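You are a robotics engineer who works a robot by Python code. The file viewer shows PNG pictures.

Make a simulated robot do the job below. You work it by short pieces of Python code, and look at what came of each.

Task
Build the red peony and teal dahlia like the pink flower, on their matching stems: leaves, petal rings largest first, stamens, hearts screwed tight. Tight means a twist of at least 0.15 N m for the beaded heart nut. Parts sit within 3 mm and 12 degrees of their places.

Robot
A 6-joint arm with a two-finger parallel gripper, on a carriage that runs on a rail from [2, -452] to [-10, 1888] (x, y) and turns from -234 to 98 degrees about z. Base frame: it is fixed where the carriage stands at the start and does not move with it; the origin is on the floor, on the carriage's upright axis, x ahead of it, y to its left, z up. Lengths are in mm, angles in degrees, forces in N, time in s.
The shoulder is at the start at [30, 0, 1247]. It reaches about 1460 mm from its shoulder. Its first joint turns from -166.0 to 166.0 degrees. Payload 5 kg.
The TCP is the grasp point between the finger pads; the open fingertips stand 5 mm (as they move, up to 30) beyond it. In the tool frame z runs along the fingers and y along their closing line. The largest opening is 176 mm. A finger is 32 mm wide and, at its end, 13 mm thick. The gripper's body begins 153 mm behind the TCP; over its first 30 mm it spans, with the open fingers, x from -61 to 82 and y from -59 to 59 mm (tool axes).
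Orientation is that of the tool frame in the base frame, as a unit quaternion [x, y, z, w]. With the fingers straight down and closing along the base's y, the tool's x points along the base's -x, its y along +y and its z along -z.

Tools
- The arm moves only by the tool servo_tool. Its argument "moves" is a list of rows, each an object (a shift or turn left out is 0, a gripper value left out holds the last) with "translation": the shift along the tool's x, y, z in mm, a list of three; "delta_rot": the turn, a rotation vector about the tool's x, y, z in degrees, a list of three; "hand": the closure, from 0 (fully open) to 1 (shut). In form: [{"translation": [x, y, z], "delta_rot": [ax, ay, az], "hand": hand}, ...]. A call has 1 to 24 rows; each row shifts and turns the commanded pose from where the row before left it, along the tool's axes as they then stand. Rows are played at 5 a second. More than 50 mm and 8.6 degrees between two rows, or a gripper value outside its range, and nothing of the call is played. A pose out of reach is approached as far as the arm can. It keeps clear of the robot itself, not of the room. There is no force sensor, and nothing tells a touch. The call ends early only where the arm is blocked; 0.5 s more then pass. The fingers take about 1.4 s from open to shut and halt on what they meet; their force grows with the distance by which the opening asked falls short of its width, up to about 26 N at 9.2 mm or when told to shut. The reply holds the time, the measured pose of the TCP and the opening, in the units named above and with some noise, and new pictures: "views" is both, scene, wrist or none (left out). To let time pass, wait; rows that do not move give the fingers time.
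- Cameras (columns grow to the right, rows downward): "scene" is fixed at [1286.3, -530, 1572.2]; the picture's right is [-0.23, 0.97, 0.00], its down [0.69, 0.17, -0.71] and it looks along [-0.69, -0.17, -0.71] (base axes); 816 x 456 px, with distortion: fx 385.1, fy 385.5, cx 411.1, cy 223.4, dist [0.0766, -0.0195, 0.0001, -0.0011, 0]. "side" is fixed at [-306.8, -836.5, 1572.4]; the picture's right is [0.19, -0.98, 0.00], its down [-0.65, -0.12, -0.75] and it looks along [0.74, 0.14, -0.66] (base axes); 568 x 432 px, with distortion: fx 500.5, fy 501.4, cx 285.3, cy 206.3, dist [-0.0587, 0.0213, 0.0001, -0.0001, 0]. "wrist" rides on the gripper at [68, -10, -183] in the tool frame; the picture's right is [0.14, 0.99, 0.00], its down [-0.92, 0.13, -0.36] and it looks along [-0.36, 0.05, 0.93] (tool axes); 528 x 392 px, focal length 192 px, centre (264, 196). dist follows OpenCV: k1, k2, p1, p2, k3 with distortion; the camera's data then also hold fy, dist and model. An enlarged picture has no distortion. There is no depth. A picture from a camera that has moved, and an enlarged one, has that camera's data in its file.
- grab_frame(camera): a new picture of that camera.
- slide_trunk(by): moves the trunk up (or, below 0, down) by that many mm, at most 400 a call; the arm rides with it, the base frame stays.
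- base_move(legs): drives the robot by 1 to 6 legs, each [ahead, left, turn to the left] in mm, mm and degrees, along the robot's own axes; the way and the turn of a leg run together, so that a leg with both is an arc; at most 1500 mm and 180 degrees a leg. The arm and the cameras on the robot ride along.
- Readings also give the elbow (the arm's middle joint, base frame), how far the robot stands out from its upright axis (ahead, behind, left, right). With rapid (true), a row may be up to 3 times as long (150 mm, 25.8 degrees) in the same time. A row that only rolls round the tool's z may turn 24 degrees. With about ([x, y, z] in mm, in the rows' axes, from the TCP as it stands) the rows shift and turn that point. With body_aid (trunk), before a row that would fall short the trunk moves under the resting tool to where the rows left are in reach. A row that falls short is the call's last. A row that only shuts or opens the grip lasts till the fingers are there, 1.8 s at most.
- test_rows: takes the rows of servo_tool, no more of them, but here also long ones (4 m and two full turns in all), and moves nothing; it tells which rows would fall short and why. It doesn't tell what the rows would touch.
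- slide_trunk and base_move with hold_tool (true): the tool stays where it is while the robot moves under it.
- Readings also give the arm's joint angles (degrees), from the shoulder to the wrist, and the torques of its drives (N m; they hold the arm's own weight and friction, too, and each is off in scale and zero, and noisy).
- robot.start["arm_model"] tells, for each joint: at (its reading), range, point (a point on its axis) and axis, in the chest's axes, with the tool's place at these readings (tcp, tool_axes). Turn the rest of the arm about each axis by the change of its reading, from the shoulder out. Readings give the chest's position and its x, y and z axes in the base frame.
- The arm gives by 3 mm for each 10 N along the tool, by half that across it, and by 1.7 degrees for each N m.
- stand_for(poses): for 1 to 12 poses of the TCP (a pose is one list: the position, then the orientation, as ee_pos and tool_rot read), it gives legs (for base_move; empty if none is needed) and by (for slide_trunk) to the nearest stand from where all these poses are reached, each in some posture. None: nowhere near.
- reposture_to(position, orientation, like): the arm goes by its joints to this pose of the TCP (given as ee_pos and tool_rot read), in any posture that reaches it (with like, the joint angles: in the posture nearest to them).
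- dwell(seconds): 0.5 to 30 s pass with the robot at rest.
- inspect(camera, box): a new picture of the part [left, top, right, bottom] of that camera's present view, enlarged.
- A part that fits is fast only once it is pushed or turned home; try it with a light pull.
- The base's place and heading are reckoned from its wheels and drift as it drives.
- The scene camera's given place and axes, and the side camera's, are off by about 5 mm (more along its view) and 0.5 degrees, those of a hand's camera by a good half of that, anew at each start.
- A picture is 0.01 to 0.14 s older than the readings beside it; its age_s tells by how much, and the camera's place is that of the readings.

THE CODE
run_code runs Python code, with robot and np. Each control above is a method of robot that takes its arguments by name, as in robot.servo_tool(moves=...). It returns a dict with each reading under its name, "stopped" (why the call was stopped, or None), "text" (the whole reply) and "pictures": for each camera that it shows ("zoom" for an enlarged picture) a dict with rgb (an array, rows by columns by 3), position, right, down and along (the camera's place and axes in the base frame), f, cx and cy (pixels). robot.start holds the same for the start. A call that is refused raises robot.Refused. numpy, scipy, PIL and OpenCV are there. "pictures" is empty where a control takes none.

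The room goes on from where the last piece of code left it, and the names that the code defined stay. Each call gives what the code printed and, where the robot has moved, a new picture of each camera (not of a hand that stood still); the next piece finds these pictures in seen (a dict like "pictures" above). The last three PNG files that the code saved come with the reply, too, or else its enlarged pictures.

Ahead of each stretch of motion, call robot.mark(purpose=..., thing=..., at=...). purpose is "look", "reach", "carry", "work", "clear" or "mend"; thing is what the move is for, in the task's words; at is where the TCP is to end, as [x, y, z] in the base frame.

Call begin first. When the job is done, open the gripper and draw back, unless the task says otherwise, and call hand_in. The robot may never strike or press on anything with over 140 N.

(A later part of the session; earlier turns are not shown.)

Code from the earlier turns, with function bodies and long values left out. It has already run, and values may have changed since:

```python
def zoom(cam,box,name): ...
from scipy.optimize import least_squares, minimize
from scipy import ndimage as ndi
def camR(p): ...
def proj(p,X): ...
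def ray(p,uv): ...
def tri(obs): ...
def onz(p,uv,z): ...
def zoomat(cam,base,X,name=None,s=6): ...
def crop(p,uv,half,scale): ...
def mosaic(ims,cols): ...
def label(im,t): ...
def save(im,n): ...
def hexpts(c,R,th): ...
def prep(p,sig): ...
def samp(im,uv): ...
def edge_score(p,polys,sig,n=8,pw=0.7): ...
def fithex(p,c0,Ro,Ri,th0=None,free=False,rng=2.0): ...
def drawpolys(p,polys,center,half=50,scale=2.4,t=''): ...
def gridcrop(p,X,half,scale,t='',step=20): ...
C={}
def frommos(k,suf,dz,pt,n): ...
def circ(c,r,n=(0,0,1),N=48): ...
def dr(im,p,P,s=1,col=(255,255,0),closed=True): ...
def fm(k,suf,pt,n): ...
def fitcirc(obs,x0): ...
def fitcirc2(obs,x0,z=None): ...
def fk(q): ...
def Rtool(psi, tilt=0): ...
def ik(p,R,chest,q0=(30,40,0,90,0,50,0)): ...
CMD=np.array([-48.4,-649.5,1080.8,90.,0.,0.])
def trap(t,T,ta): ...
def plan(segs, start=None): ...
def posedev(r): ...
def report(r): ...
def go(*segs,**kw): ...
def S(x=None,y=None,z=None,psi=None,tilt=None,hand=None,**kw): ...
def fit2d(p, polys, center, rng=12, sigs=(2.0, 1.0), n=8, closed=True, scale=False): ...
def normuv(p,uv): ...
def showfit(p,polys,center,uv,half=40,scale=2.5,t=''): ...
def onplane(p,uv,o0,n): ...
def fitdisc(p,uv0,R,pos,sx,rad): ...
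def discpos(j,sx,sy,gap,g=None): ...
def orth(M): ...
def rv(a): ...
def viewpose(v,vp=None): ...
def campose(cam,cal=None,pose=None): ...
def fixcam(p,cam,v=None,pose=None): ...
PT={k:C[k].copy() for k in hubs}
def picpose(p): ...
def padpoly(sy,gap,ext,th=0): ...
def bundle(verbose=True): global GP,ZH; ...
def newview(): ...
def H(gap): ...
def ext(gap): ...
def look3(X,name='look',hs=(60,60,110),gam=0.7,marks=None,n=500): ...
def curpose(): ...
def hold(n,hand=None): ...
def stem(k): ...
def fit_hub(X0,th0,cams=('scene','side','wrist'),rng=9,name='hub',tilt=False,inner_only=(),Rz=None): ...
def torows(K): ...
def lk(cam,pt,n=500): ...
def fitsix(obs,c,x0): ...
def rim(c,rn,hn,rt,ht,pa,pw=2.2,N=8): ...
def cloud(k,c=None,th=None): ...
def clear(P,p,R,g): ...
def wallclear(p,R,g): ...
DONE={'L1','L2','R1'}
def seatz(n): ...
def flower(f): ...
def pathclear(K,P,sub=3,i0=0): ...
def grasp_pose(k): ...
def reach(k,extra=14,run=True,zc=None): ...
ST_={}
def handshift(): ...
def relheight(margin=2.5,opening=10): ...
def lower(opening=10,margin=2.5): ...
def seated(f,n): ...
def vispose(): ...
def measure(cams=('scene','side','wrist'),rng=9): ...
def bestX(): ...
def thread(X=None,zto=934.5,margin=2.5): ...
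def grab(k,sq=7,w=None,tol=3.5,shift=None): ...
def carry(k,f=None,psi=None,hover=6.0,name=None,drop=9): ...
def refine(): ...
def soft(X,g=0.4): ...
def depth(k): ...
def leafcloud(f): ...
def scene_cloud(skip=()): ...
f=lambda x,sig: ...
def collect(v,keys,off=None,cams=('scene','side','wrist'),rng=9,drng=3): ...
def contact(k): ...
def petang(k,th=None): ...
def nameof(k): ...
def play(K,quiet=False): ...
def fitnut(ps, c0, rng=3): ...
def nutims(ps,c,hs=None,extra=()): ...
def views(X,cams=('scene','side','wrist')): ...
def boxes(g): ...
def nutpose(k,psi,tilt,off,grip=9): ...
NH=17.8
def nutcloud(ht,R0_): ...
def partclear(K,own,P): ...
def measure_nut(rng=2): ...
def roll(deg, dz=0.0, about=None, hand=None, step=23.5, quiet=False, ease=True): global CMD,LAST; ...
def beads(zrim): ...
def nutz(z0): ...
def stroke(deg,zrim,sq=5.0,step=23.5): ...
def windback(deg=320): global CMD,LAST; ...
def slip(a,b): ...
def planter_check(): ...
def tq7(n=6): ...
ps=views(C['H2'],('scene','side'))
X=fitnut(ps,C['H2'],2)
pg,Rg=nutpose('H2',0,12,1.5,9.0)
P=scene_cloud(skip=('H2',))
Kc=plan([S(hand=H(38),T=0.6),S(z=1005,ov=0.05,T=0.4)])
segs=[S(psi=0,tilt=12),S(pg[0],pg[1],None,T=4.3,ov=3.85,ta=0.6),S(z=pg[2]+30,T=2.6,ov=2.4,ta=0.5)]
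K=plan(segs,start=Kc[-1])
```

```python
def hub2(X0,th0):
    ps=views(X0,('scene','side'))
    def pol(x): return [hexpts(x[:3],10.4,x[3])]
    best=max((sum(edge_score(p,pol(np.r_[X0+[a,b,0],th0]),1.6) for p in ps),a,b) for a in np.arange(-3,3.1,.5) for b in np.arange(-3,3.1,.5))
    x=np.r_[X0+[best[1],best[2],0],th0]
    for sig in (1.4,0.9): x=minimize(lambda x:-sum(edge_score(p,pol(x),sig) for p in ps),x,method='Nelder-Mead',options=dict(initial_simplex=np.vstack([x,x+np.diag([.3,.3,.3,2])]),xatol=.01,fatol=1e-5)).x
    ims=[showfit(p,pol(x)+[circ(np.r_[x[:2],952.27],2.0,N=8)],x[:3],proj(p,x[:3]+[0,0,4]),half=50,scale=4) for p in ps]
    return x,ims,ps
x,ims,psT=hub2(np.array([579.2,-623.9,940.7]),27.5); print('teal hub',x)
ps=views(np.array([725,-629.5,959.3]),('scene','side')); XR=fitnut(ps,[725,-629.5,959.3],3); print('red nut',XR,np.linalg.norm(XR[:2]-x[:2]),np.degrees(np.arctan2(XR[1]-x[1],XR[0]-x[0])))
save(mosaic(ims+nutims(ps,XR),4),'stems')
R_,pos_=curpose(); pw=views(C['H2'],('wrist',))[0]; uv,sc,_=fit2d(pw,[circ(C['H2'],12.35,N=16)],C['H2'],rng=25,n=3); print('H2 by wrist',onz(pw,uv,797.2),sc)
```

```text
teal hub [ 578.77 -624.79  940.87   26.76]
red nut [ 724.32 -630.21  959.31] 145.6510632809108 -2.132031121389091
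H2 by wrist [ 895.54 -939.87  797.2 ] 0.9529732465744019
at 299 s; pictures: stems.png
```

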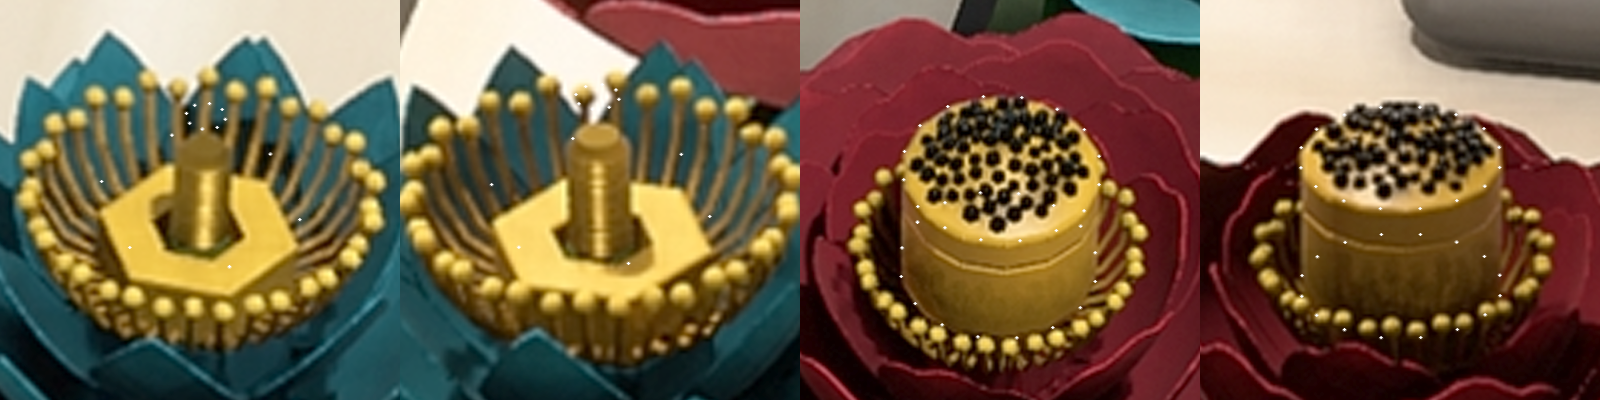

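```python
def stempolys(p,c,r=2.95):
    d=c-p['position']; u=np.cross(d,[0,0,1.]); u/=np.linalg.norm(u)
    return [np.array([c+s*r*u-[0,0,2.5],c+s*r*u-[0,0,10]]) for s in (-1,1)]
def fit_tip(ps,c0):
    def sc(x,sig): return sum(edge_score(p,[circ(x[:3],x[3],N=12)],sig,n=3) for p in ps)
    x=np.r_[c0,2.1]
    for sig in (1.2,0.8): x=minimize(lambda x:-sc(x,sig),x,method='Nelder-Mead',options=dict(initial_simplex=np.vstack([x,x+np.diag([.2,.2,.2,.1])]),xatol=.01,fatol=1e-5)).x
    return x
xt=fit_tip(psT,np.r_[x[:2],952.27]); print(xt)
ims=[showfit(p,[hexpts(x[:3],10.4,x[3]),circ(xt[:3],xt[3],N=8)]+stempolys(p,xt[:3]),xt[:3]-[0,0,6],proj(p,xt[:3]-[0,0,6]),half=35,scale=9) for p in psT]
save(mosaic(ims,2),'stems')
```

```text
[ 578.51 -624.71  952.32    2.04]
at 299 s; pictures: stems.png
```

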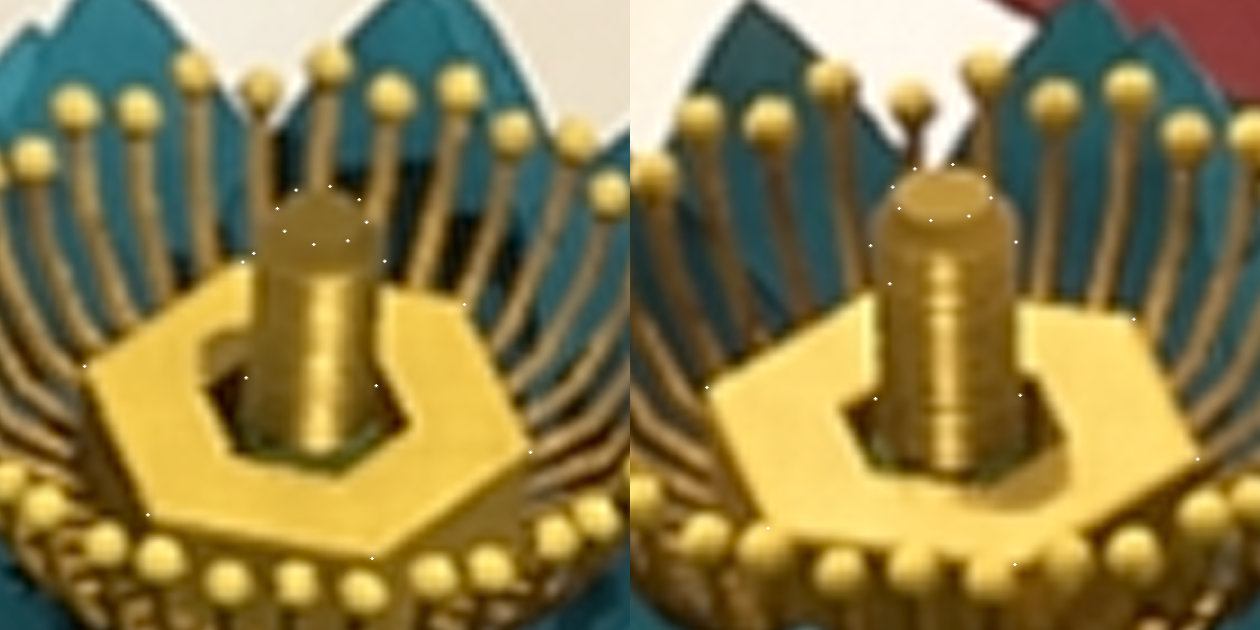

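```python
PT['tipT']=np.array([578.55,-624.75,952.3]); PT['tipR']=np.array([724.4,-630.2,952.3])
ST_['k']='H2'; ST_['f']='T'
go(S(pg[0]-0.5,pg[1],pg[2]-1.2,v=80))
grab('H2',sq=8,w=24.8)
R_,pos_=curpose(); ps=views(C['H2']); X=fitnut(ps,C['H2'],2); ST_['ht']=R_.T@(X-pos_); print(X,ST_['ht']); save(mosaic(nutims(ps,X),3),'nut')
```

```text
t 300.5 pos [895.5, -931.4, 815.7] dev [0.6  1.1  0.48] [-0.02 -0.34 -0.13] gap 38.4 q [32.1, 60.2, 0.0, 59.2, -12.4, 54.5, 64.7] tq [-2.78, -71.6, -0.27, -17.6, -0.42, -0.12, -0.26] stopped None
t 302.0 pos [895.3, -931.4, 815.9] dev [0.4  1.1  0.68] [-0.02 -0.34 -0.13] gap 24.5 q [32.1, 60.2, 0.0, 59.2, -12.4, 54.5, 64.7] tq [-3.64, -70.87, -0.19, -17.94, -0.33, -0.15, -0.02] stopped None
expected width 24.8 got 24.5
[ 894.91 -941.76  795.35] [-5.86 -0.49 22.25]
at 302 s; pictures: scene, wrist, side, nut.png
```

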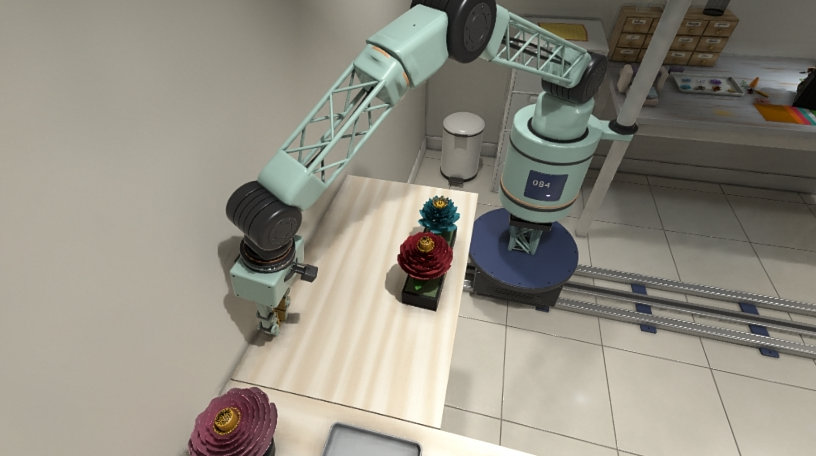

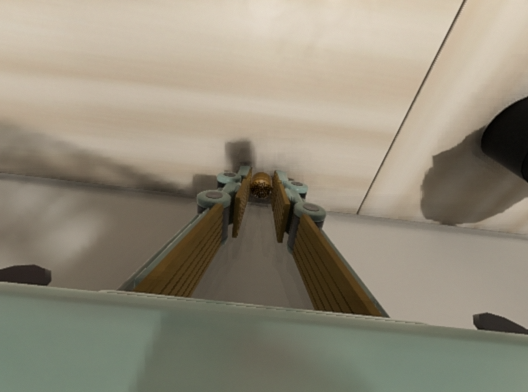

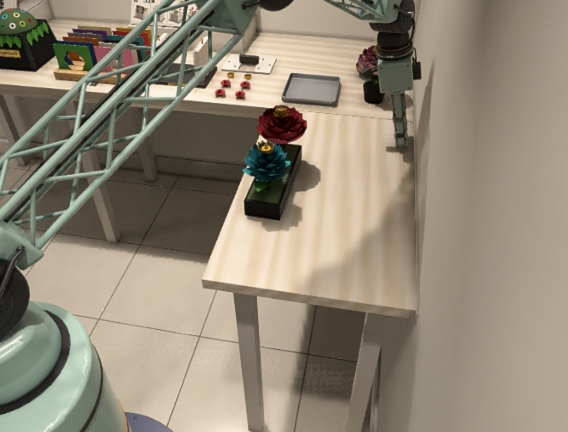

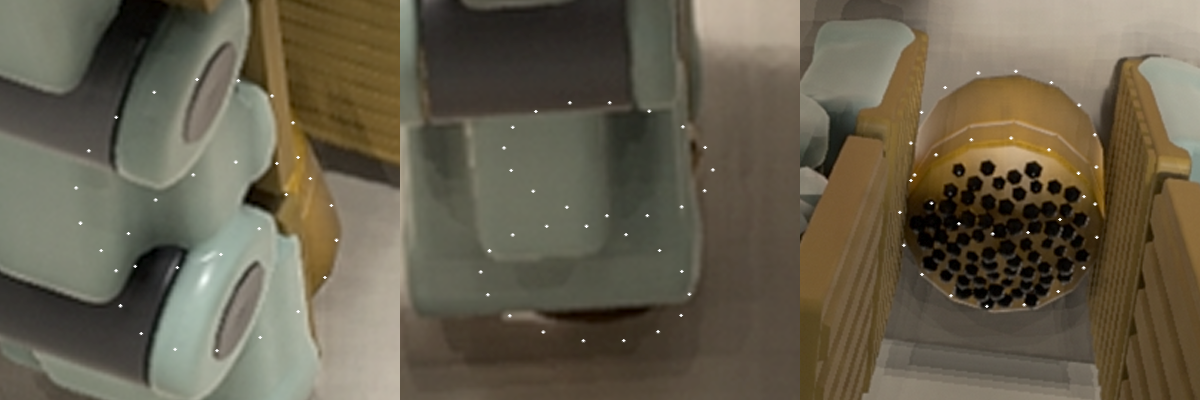

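```python
ht=R_.T@(C['H2']-pos_); ht[1]=0; ST_['ht']=ht; print(ht)
own=nutcloud(ht,R_); P=scene_cloud(skip=('H2',))
tgt=stem('T')+[0,0,6+NH]-Rtool(91,12)@ht; print(tgt)
segs=[S(z=tgt[2]+14,v=170),S(tgt[0],tgt[1],None,ov=1.2,T=2.9,ta=0.6),S(psi=91,ov=2.7),S(z=tgt[2]-0.8,ov=0.3,T=0.6)]
K=plan(segs); print(np.round(K,1)); print(pathclear(K,P),partclear(K[:-3],own,P))
print([round(wallclear(q[:3],Rtool(q[3],q[4]),25)) for q in K])
assert len(K)<=25 and pathclear(K,P)[0]>5 and pathclear(K,P)[3]>13 and partclear(K[:-3],own,P)[0]>12
robot.mark(purpose='carry',thing='teal dahlia heart nut',at=[float(v) for v in tgt])
play(K)
X=measure_nut()
```

```text
[-4.52  0.   20.08]
[ 569.96 -624.9   994.8 ]
[[ 894.9 -932.5  815.2    0.    12.     0.9]
 [ 894.9 -932.5  822.7    0.    12.     0.9]
 [ 894.7 -932.3  845.3    0.    12.     0.9]
 [ 888.9 -926.8  877.1    0.    12.     0.9]
 [ 874.8 -913.5  909.1    2.2   12.     0.9]
 [ 852.3 -892.2  941.     7.9   12.     0.9]
 [ 825.8 -867.1  973.    15.2   12.     0.9]
 [ 799.2 -841.9  998.3   22.5   12.     0.9]
 [ 772.7 -816.8 1008.5   29.8   12.     0.9]
 [ 746.1 -791.6 1008.8   37.2   12.     0.9]
 [ 719.5 -766.5 1008.8   44.5   12.     0.9]
 [ 693.  -741.3 1008.8   51.8   12.     0.9]
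 [ 666.4 -716.2 1008.8   59.2   12.     0.9]
 [ 639.8 -691.1 1008.8   66.5   12.     0.9]
 [ 613.3 -665.9 1008.8   73.8   12.     0.9]
 [ 590.6 -644.4 1008.8   81.2   12.     0.9]
 [ 576.2 -630.8 1008.7   87.6   12.     0.9]
 [ 570.2 -625.1 1004.7   90.7   12.     0.9]
 [ 570.  -624.9  996.9   91.    12.     0.9]
 [ 570.  -624.9  994.    91.    12.     0.9]]
(17.6, 19.0, 19, np.float64(14.6)) (np.float64(22.4), np.float64(16.0), 16)
[15, 15, 15, 20, 31, 47, 66, 85, 105, 126, 147, 170, 194, 219, 243, 256, 262, 264, 264, 264]
t 306.2 pos [570.2, -626.8, 995.9] dev [ 0.24 -1.9   1.9 ] [ 0.23 -0.06  0.06] gap 24.5 q [33.4, 16.7, 0.0, 124.3, 14.1, 29.9, -46.3] tq [-5.77, -30.35, 0.29, -12.21, 0.41, -0.35, -0.06] stopped None
visual pose - reading [-0.68 -0.15 -0.6  -0.03 -0.02  0.04] inliers 8 of 8
nut rim [ 578.94 -626.44  977.49] offset [ 0.39 -1.69 25.19] in tool [-5.49  0.26 19.39]
at 306 s; pictures: scene, wrist, side, nut.png
```

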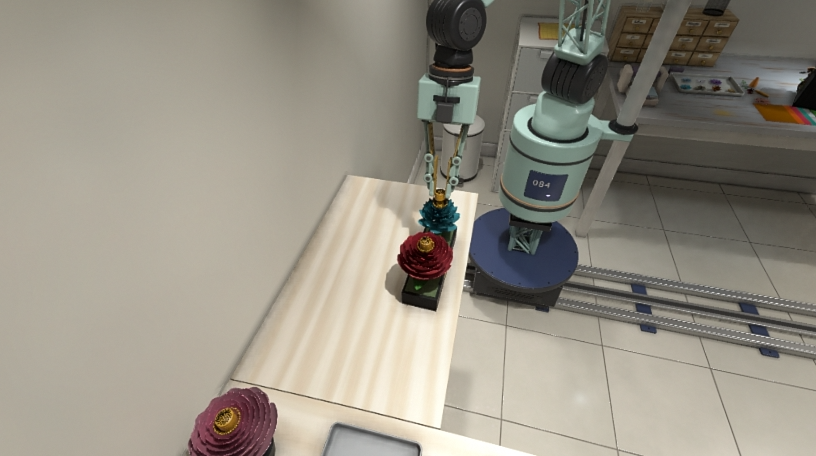

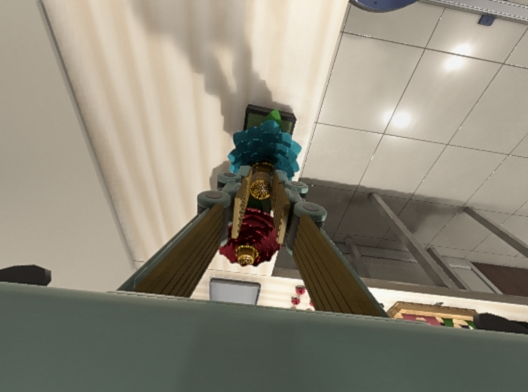

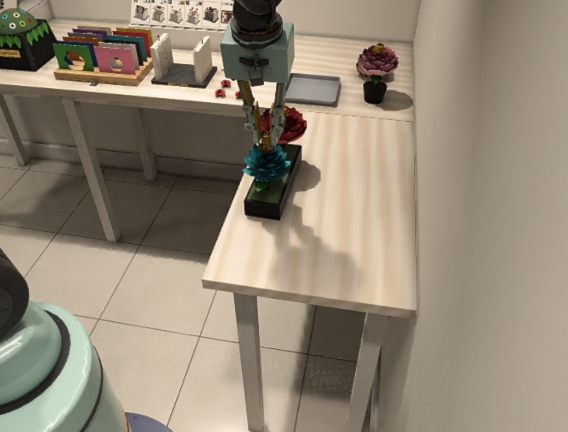

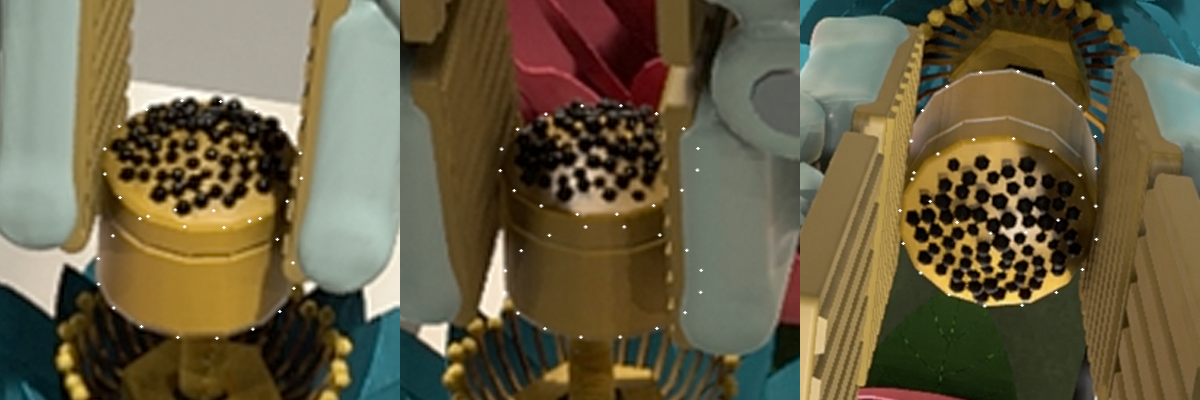

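```python
ST_['ht']=np.array([-5.4,0.15,19.5])
go(S(CMD[0]-0.35,CMD[1]+1.6,CMD[2]-5.5,T=0.6))
X=measure_nut()
```

```text
t 307.2 pos [568.4, -625.7, 988.6] dev [-1.21 -2.4   0.1 ] [ 0.23 -0.06  0.06] gap 24.5 q [33.3, 17.1, 0.0, 124.9, 14.4, 28.9, -46.4] tq [-4.26, -30.11, -0.62, -11.28, 0.39, -0.3, -0.33] stopped None
visual pose - reading [ 0.49  1.11  0.2  -0.04  0.01  0.02] inliers 7 of 7
nut rim [ 578.33 -624.24  971.11] offset [-0.22  0.51 18.81] in tool [-5.54  0.12 19.28]
at 307 s; pictures: scene, wrist, side, nut.png
```

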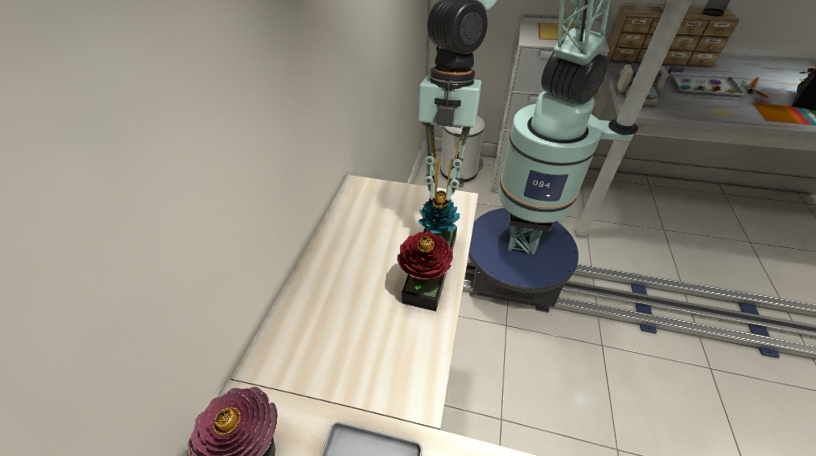

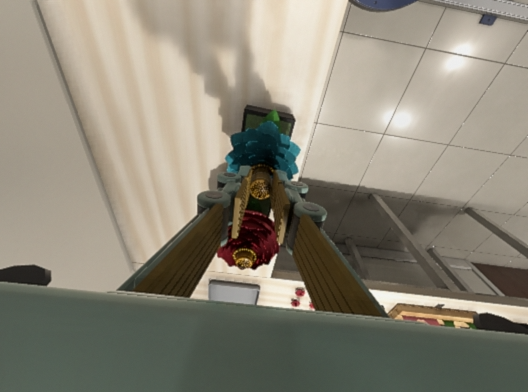

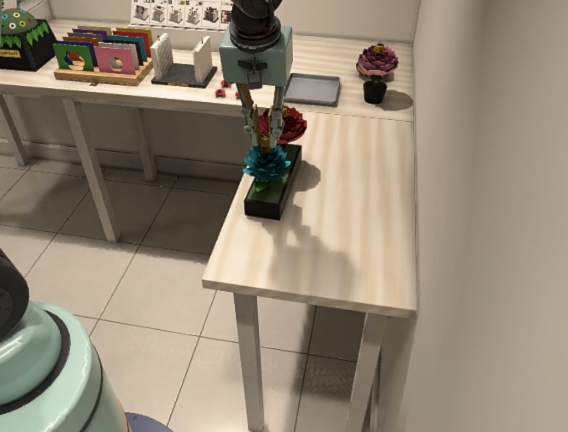

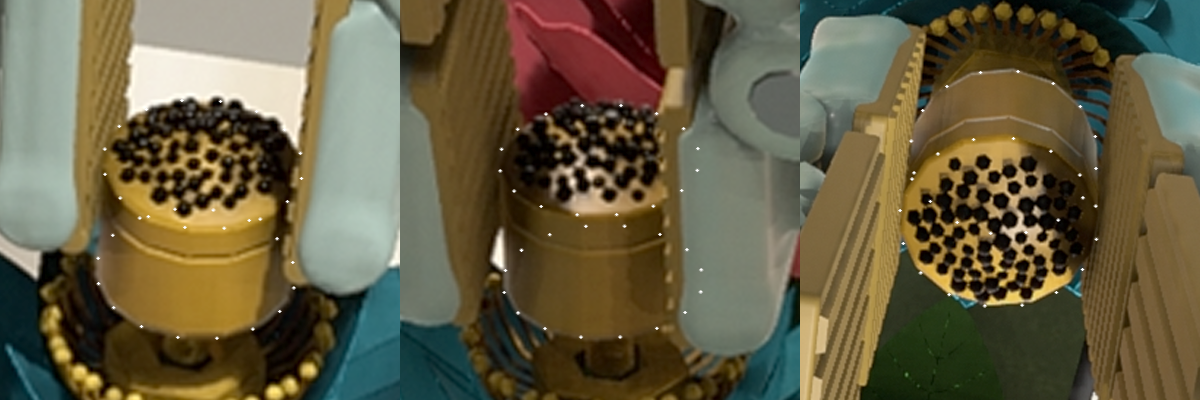

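```python
K=plan([S(CMD[0]+0.1,CMD[1]-0.2,CMD[2]-8.3,v=20,T=0.8)]); print(pathclear(K,P))
play(K)
X=measure_nut()
```

```text
(4.1, 5.0, 5, np.float64(265.3))
t 308.4 pos [568.6, -624.6, 981.0] dev [-1.11 -1.1   0.8 ] [ 0.01 -0.17  0.04] gap 24.5 q [33.2, 17.5, 0.0, 125.4, 14.8, 27.7, -46.7] tq [-4.83, -29.76, -1.42, -9.23, 0.61, 0.58, -0.23] stopped None
visual pose - reading [ 0.28 -0.04  0.01  0.01  0.01  0.03] inliers 7 of 7
nut rim [ 578.39 -624.32  963.03] offset [-0.16  0.43 10.73] in tool [-5.51  0.14 19.58]
at 308 s; pictures: scene, wrist, side, nut.png
```

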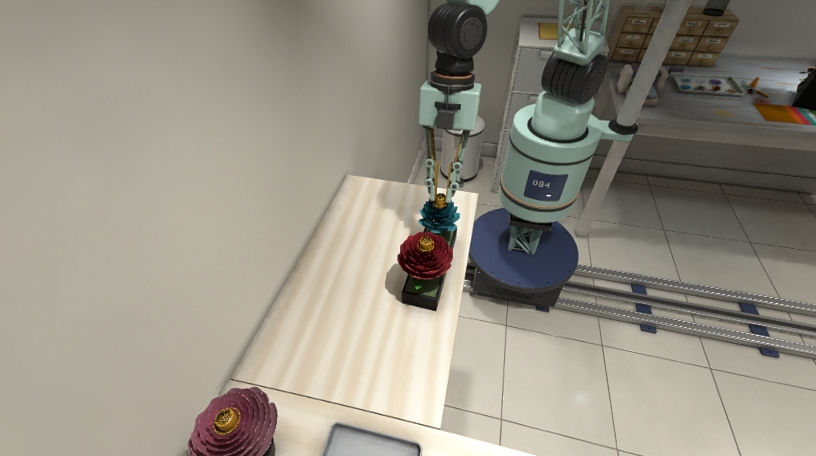

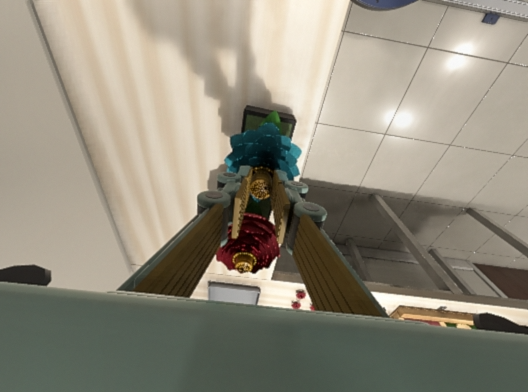

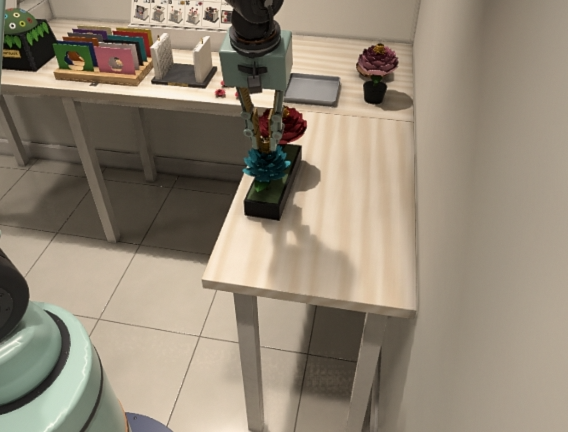

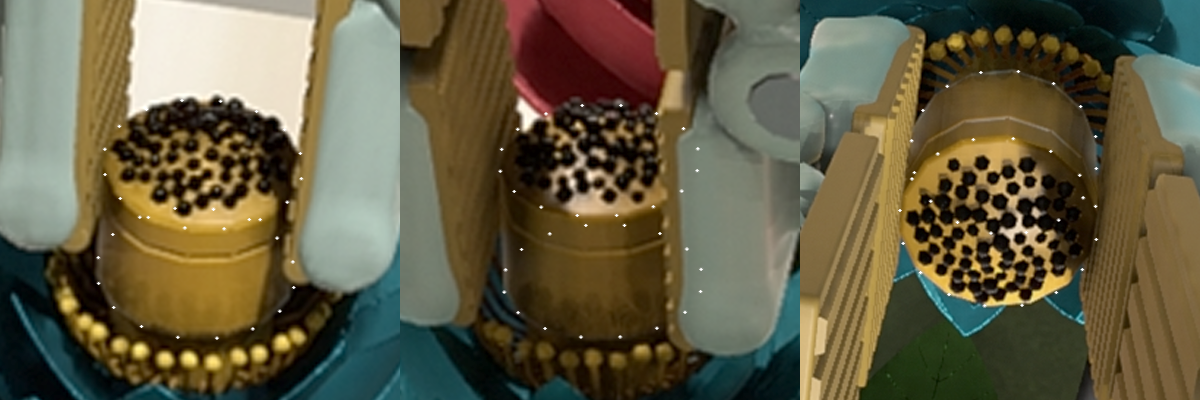

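```python
ht=np.array([-5.5,0.1,19.4]); ST_['ht']=ht
c0=CMD[:3]+Rtool(CMD[3],CMD[4])@ht; print(c0)
n=24; w=np.ones(n); w[0]=w[-1]=0.4; w[1]=w[-2]=0.85; w/=w.sum(); u=np.r_[0,np.cumsum(w)]; deg=186
c1=np.array([578.7,-624.4,c0[2]])
K=[]
for a in u:
    psi=91-deg*a; c=c0+(c1-c0)*min(1,a*3)-[0,0,0.5*a]
    K.append(np.r_[c-Rtool(psi,12)@ht,psi,12,CMD[5]])
K=np.array(K); print(np.abs(np.diff(K[:,3])).max(),pathclear(K,P)); print(robot.test_rows(moves=torows(K))['text'])
```

```text
[ 579.12 -623.24  962.37]
8.26666666666668 (2.4, 19.7, 24, np.float64(258.8))
every row is in reach
at 308 s; pictures: scene, wrist, side
```

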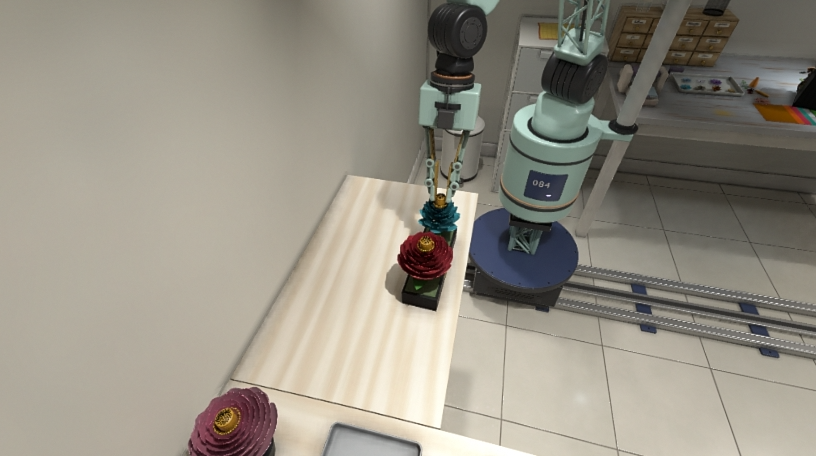

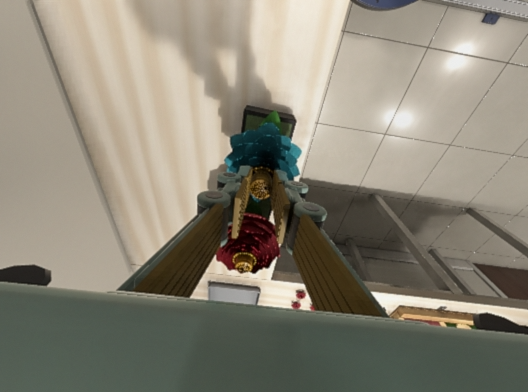

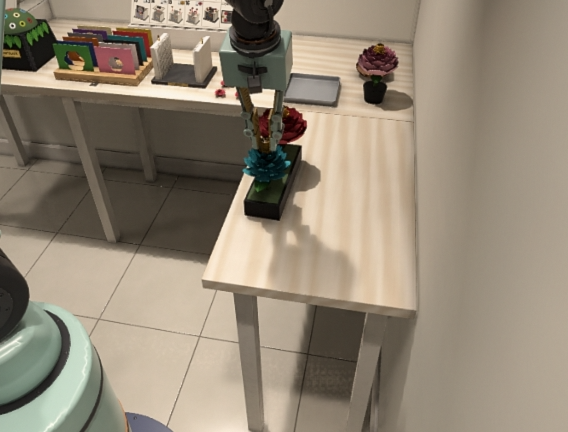

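```python
robot.mark(purpose='work',thing='teal dahlia heart nut, screwing on',at=[float(v) for v in K[-1,:3]])
play(K)
ST_['ht']=ht
R_,pos_=curpose(); X0=pos_+R_@ht; ps=views(X0); X=fitnut(ps,X0,2); print(X,X-stem('T'),R_.T@(X-pos_)); save(mosaic(nutims(ps,X),3),'nut')
```

```text
t 313.5 pos [587.8, -624.8, 980.7] dev [-0.29  0.32  1.  ] [ 0.14  0.18 -0.32] gap 24.5 q [26.5, 27.0, 0.0, 108.1, -5.2, 56.4, 162.0] tq [-4.61, -42.61, -0.93, -15.2, -0.72, -0.79, -0.44] stopped None
[ 579.35 -623.8   964.02] [ 0.8   0.95 11.72] [-4.79 -0.17 18.1 ]
at 314 s; pictures: scene, wrist, side, nut.png
```

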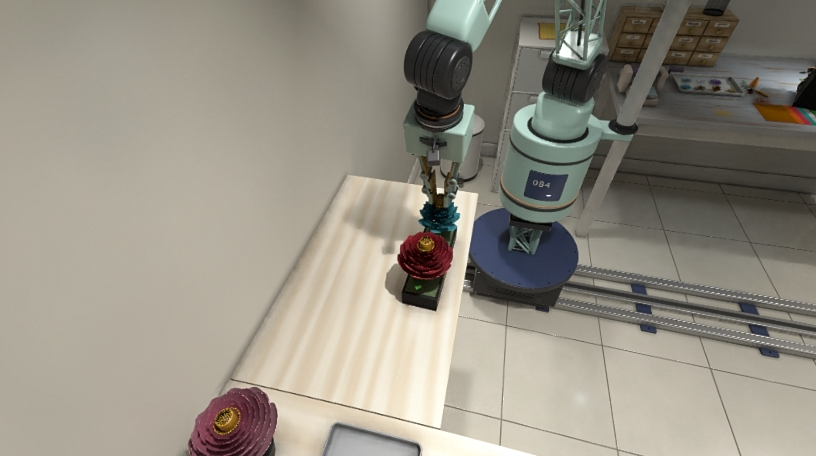

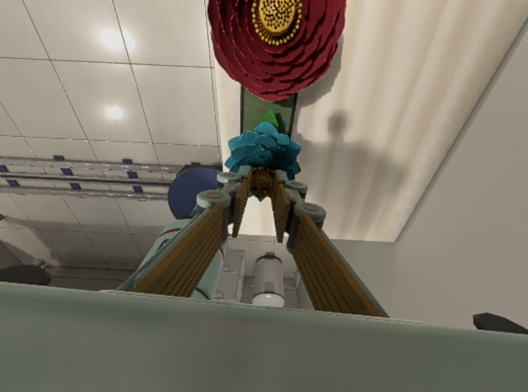

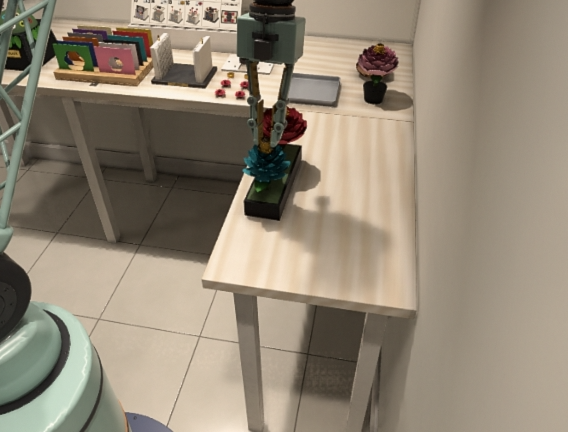

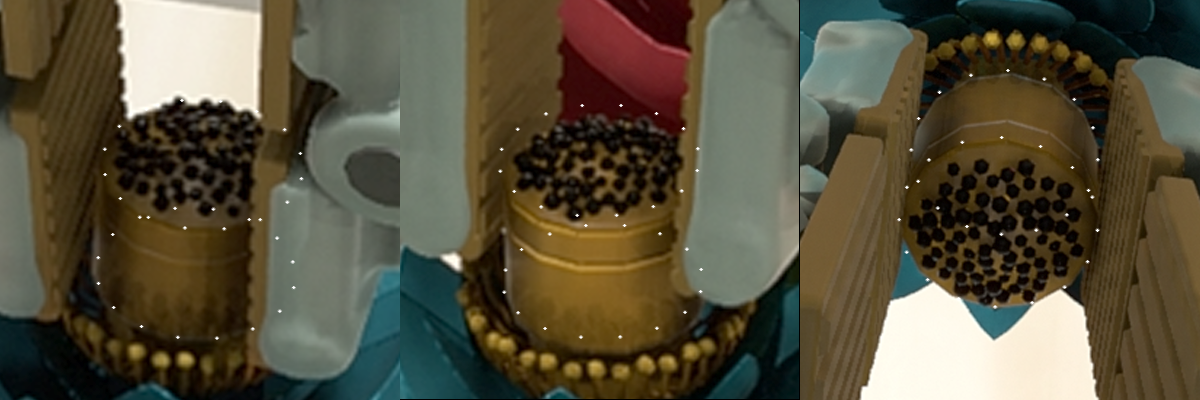

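```python
s=stem('T'); h=round(H(34),4)
K=np.array([CMD,np.r_[CMD[:5],h],np.r_[CMD[:5],h]]+[np.r_[CMD[:3]+(np.array([s[0]+0.3,s[1]+0.1,980.8])-CMD[:3])*a,CMD[3]+b,12*(1-a),h] for a,b in ((0.2,2),(0.55,9),(0.85,16.5),(1,24.5))])
print(pathclear(K,P)); rows=torows(K); rest=226-K[-1,3]
n=int(np.ceil(rest/23.5))+1; w=np.ones(n); w[0]=0.65; w[-1]=0.5; w/=w.sum()
rows+=[dict(delta_rot=[0,0,round(float(-rest*a),4)],hand=h) for a in w]; print(len(rows),rest*w.max())
t=robot.test_rows(moves=rows)['text']; print(t); assert t.startswith('every')
robot.mark(purpose='work',thing='teal dahlia heart nut, screwing tight',at=[float(s[0]),float(s[1]),980.8])
r=robot.servo_tool(moves=rows); LAST=r; CMD=K[-1].copy(); CMD[3]=226; report(r)
R_,pos_=curpose(); X0=np.r_[s[:2],962.7]; ps=views(X0); X=fitnut(ps,X0,1); print(X,X-s,R_.T@(X-pos_)); save(mosaic(nutims(ps,X),3),'nut')
ps=views(np.r_[stem('R')[:2],959.3],('scene','side')); print('red',fitnut(ps,np.r_[stem('R')[:2],959.3],2))
```

```text
(2.1, 1.0, 6, np.float64(258.8))
20 22.54752851711026
every row is in reach
t 319.1 pos [578.4, -625.5, 981.7] dev [-0.45 -0.85  0.9 ] [-0.06  0.15  0.1 ] gap 33.8 q [29.2, 21.6, 0.0, 116.9, -0.1, 41.5, -165.2] tq [-4.74, -36.43, -0.96, -12.98, 0.22, 0.19, -0.32] stopped None
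[ 577.41 -624.04  961.99] [-1.14  0.71  9.69] [-1.71 -0.42 19.71]
red [ 723.94 -630.18  959.44]
at 319 s; pictures: scene, wrist, side, nut.png
```

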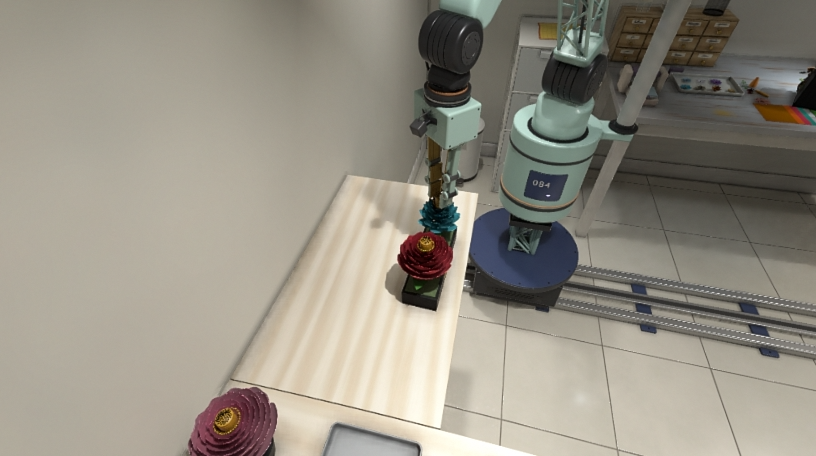

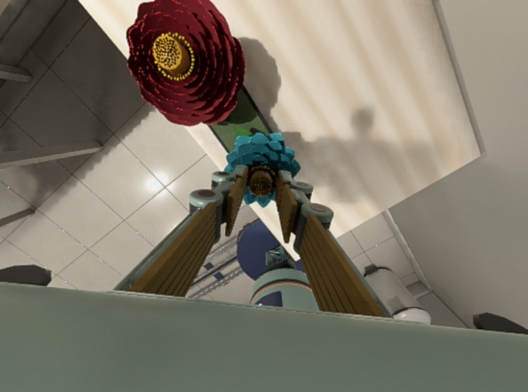

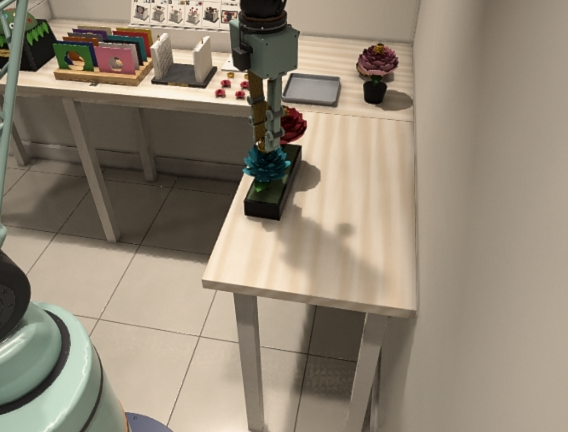

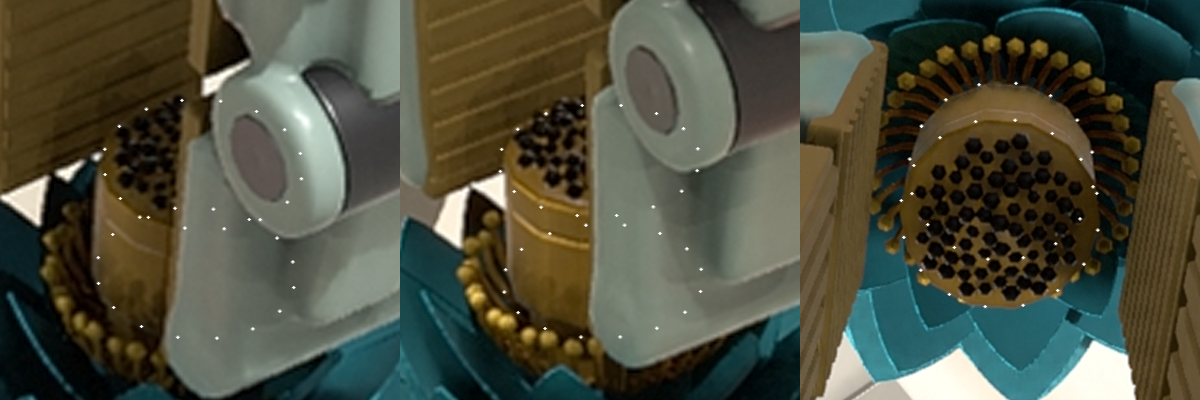

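```python
z=stroke(325,962.6)
R_,pos_=curpose(); X0=np.r_[s[:2],z]; ps=views(X0,('scene','side')); X=fitnut(ps,X0,1); print(X,X-s)
```

```text
t 320.3 pos [578.6, -625.0, 981.7] dev [-0.25 -0.35  0.9 ] [0.04 0.11 0.06] gap 24.5 q [29.2, 21.6, 0.0, 116.9, 0.0, 41.5, -165.2] tq [-3.91, -36.49, -2.0, -12.98, -0.41, 0.22, -0.03] stopped None
t 324.5 pos [576.6, -627.6, 980.2] dev [-2.25 -2.95 -0.6 ] [ 0.01  0.11 -0.18] gap 24.5 q [29.2, 21.7, 0.0, 116.8, 0.0, 41.6, 160.0] tq [-4.17, -39.48, -1.11, -14.66, 1.01, -0.6, -0.1] stopped None
lag behind the hand [(3, 0.92), (88, 0.56), (140, 0.49), (278, 0.48)] rim z 963.2 above seat 4.7
[ 578.26 -624.06  963.15] [-0.29  0.69 10.85]
at 324 s; pictures: scene, wrist, side, stroke.png
```

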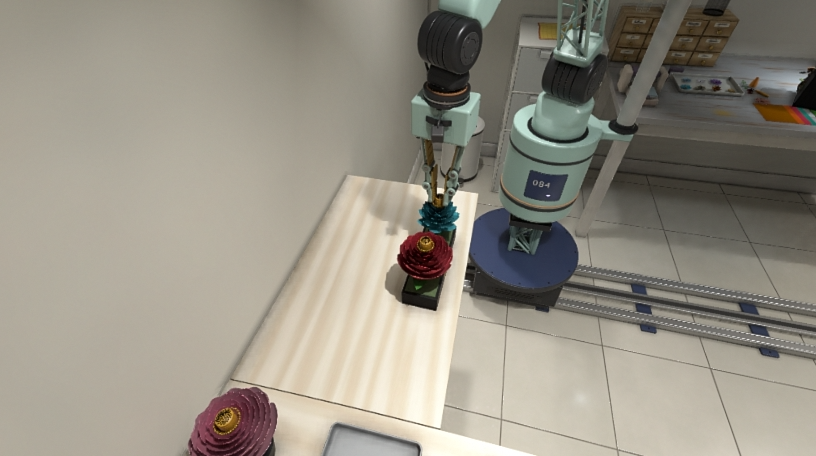

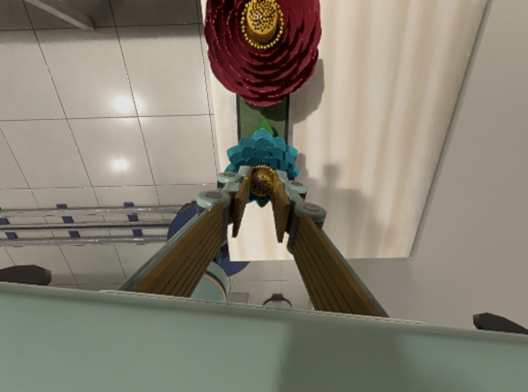

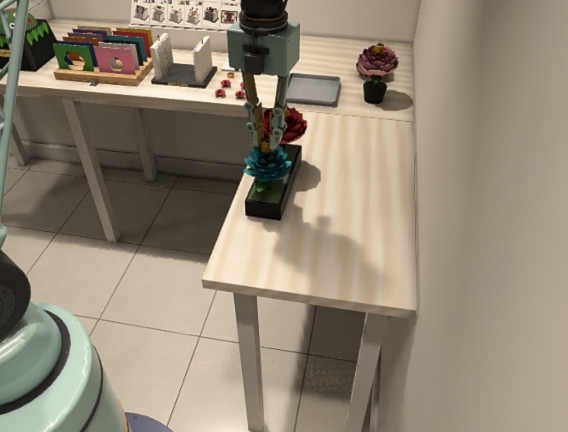

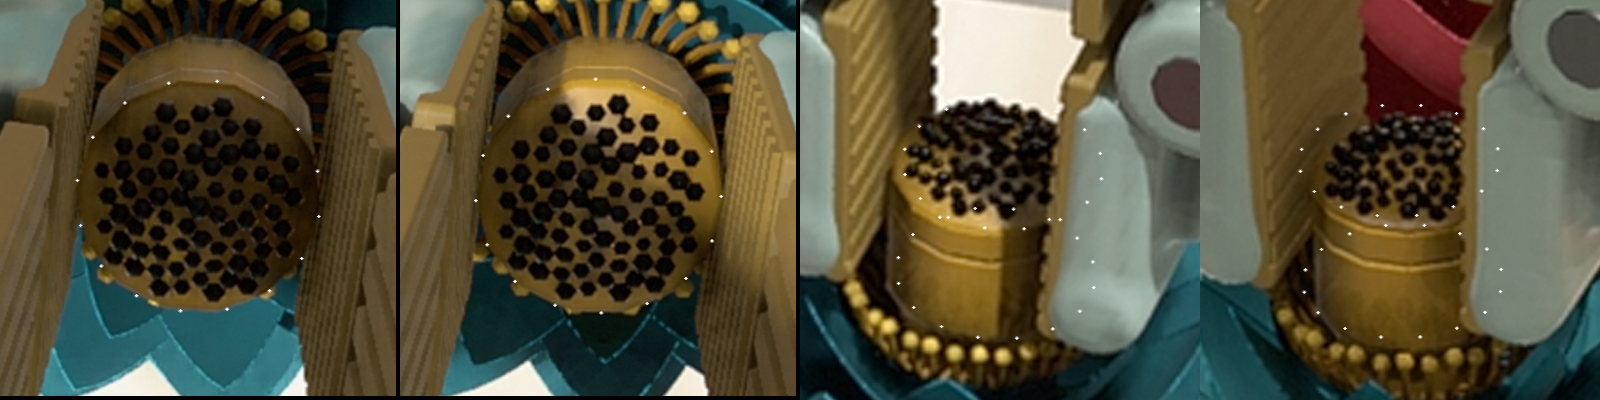

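```python
def arc(p,c,r,half=55,n=23):
    d=p['position']-c; a0=np.arctan2(d[1],d[0]); a=a0+np.radians(np.linspace(-half,half,n))
    return c+r*np.stack([np.cos(a),np.sin(a),0*a],1)
def seamscore(p,c,half=45):
    g=p.setdefault('lg',ndi.gaussian_filter(np.log(p['rgb'].astype(np.float32).sum(2)+15),0.7))
    f=lambda Q:ndi.map_coordinates(g,proj(p,Q)[:,::-1].T,order=1)
    A=arc(p,c-[0,0,4.6],12.4,half); up=np.array([0,0,0.9])
    v=2*f(A)-f(A+up)-f(A-up); return np.clip(v,-.5,.5).mean()
def fitseam(c0,rng=3,zr=2.5):
    c0=np.array(c0,float); ps=views(c0,('scene','side'))
    sc=lambda c:sum(seamscore(p,c) for p in ps)
    best=max((sc(c0+[a,b,z]),a,b,z) for a in np.arange(-rng,rng+.1,.5) for b in np.arange(-rng,rng+.1,1.) for z in np.arange(-zr,zr+.1,.33)); x=c0+best[1:]
    x=minimize(lambda c:-sc(c),x,method='Nelder-Mead',options=dict(initial_simplex=np.vstack([x,x+.25*np.eye(3)]),xatol=.02)).x
    return x,ps,[round(seamscore(p,x),2) for p in ps]
def seamims(ps,c):
    return [showfit(p,[circ(c,12.35,N=16),arc(p,c-[0,0,4.6],12.4,60,7)],c-[0,0,6],proj(p,c-[0,0,6]),half=22*p['f']/np.linalg.norm(c-p['position']),scale=200/(22*p['f']/np.linalg.norm(c-p['position']))) for p in ps]
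XT,ps,sc=fitseam([578.3,-625.5,961.8]); print('teal',XT,sc)
XR2,ps2,sc=fitseam([724,-630.2,959.3]); print('red',XR2,sc,np.linalg.norm((XR2-XT)[:2]))
save(mosaic(seamims(ps,XT)+seamims(ps2,XR2),4),'seam')
```

```text
teal [ 577.84 -626.61  960.86] [np.float32(0.31), np.float32(0.4)]
red [ 726.08 -629.88  961.23] [np.float32(0.42), np.float32(0.05)] 148.2772102416457
at 324 s; pictures: seam.png
```

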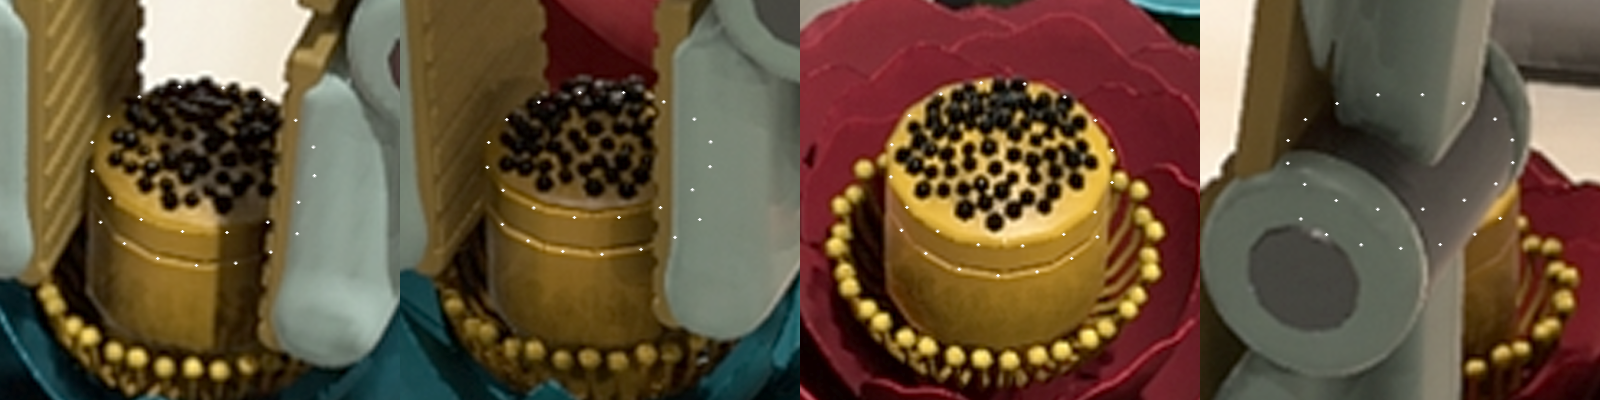

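```python
PT['tipT']=np.array([577.85,-626.55,952.3])
def windback2(deg,xy):
    global CMD,LAST
    h=round(H(34),4); K=np.array([CMD,np.r_[CMD[:5],h],np.r_[CMD[:5],h],np.r_[xy,CMD[2],CMD[3]+8,0,h]]); rows=torows(K); rest=deg-8
    n=int(np.ceil(rest/23.5))+1; w=np.ones(n); w[0]=0.7; w[-1]=0.5; w/=w.sum()
    rows+=[dict(delta_rot=[0,0,round(float(-rest*a),4)],hand=h) for a in w]
    r=robot.servo_tool(moves=rows); LAST=r; CMD=K[-1].copy(); CMD[3]+=rest; report(r); assert not r['stopped']
def nut_in_hand(zrim):
    # the heart's offset from the roll axis, seen by the hand camera
    R=Rtool(CMD[3]); pos=np.r_[stem('T')[:2],CMD[2]+0.8]; c=np.r_[pos[:2],zrim]
    Wb=robot.grab_frame(camera='wrist')['pictures']['wrist']; p=fixcam(zoomat('wrist',fixcam(Wb,'wrist',pose=(R,pos)),c),'wrist',pose=(R,pos))
    uv,sc,x=fit2d(p,[circ(c,12.35,N=16)],c,rng=18,n=3); X=onz(p,uv,zrim)
    print('heart from the roll axis: base',X-c,'tool',R.T@(X-c)); return X-c,showfit(p,[circ(c,12.35,N=16)],c,uv,half=110,scale=1.8)
d0,im0=nut_in_hand(961.2)
windback2(325,[578.2,-626.0])
d1,im1=nut_in_hand(961.2)
XT,ps,sc=fitseam([577.85,-626.55,961]); print('teal',XT,sc)
save(mosaic([im0,im1]+seamims(ps,XT),4),'seam')
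```

```text
heart from the roll axis: base [-1.39  0.27  0.  ] tool [-1.42 -0.05  0.  ]
t 329.3 pos [577.4, -626.3, 981.9] dev [-0.8 -0.3  1.1] [-0.06  0.15  0.1 ] gap 34.5 q [29.3, 21.6, 0.0, 116.8, -0.1, 41.7, -165.4] tq [-2.97, -35.27, -1.62, -12.86, 0.25, -0.03, -0.03] stopped None
heart from the roll axis: base [0.18 0.74 0.  ] tool [-0.38 -0.66  0.  ]
teal [ 575.11 -626.42  962.99] [np.float32(0.12), np.float32(0.2)]
at 329 s; pictures: scene, wrist, side, seam.png
```

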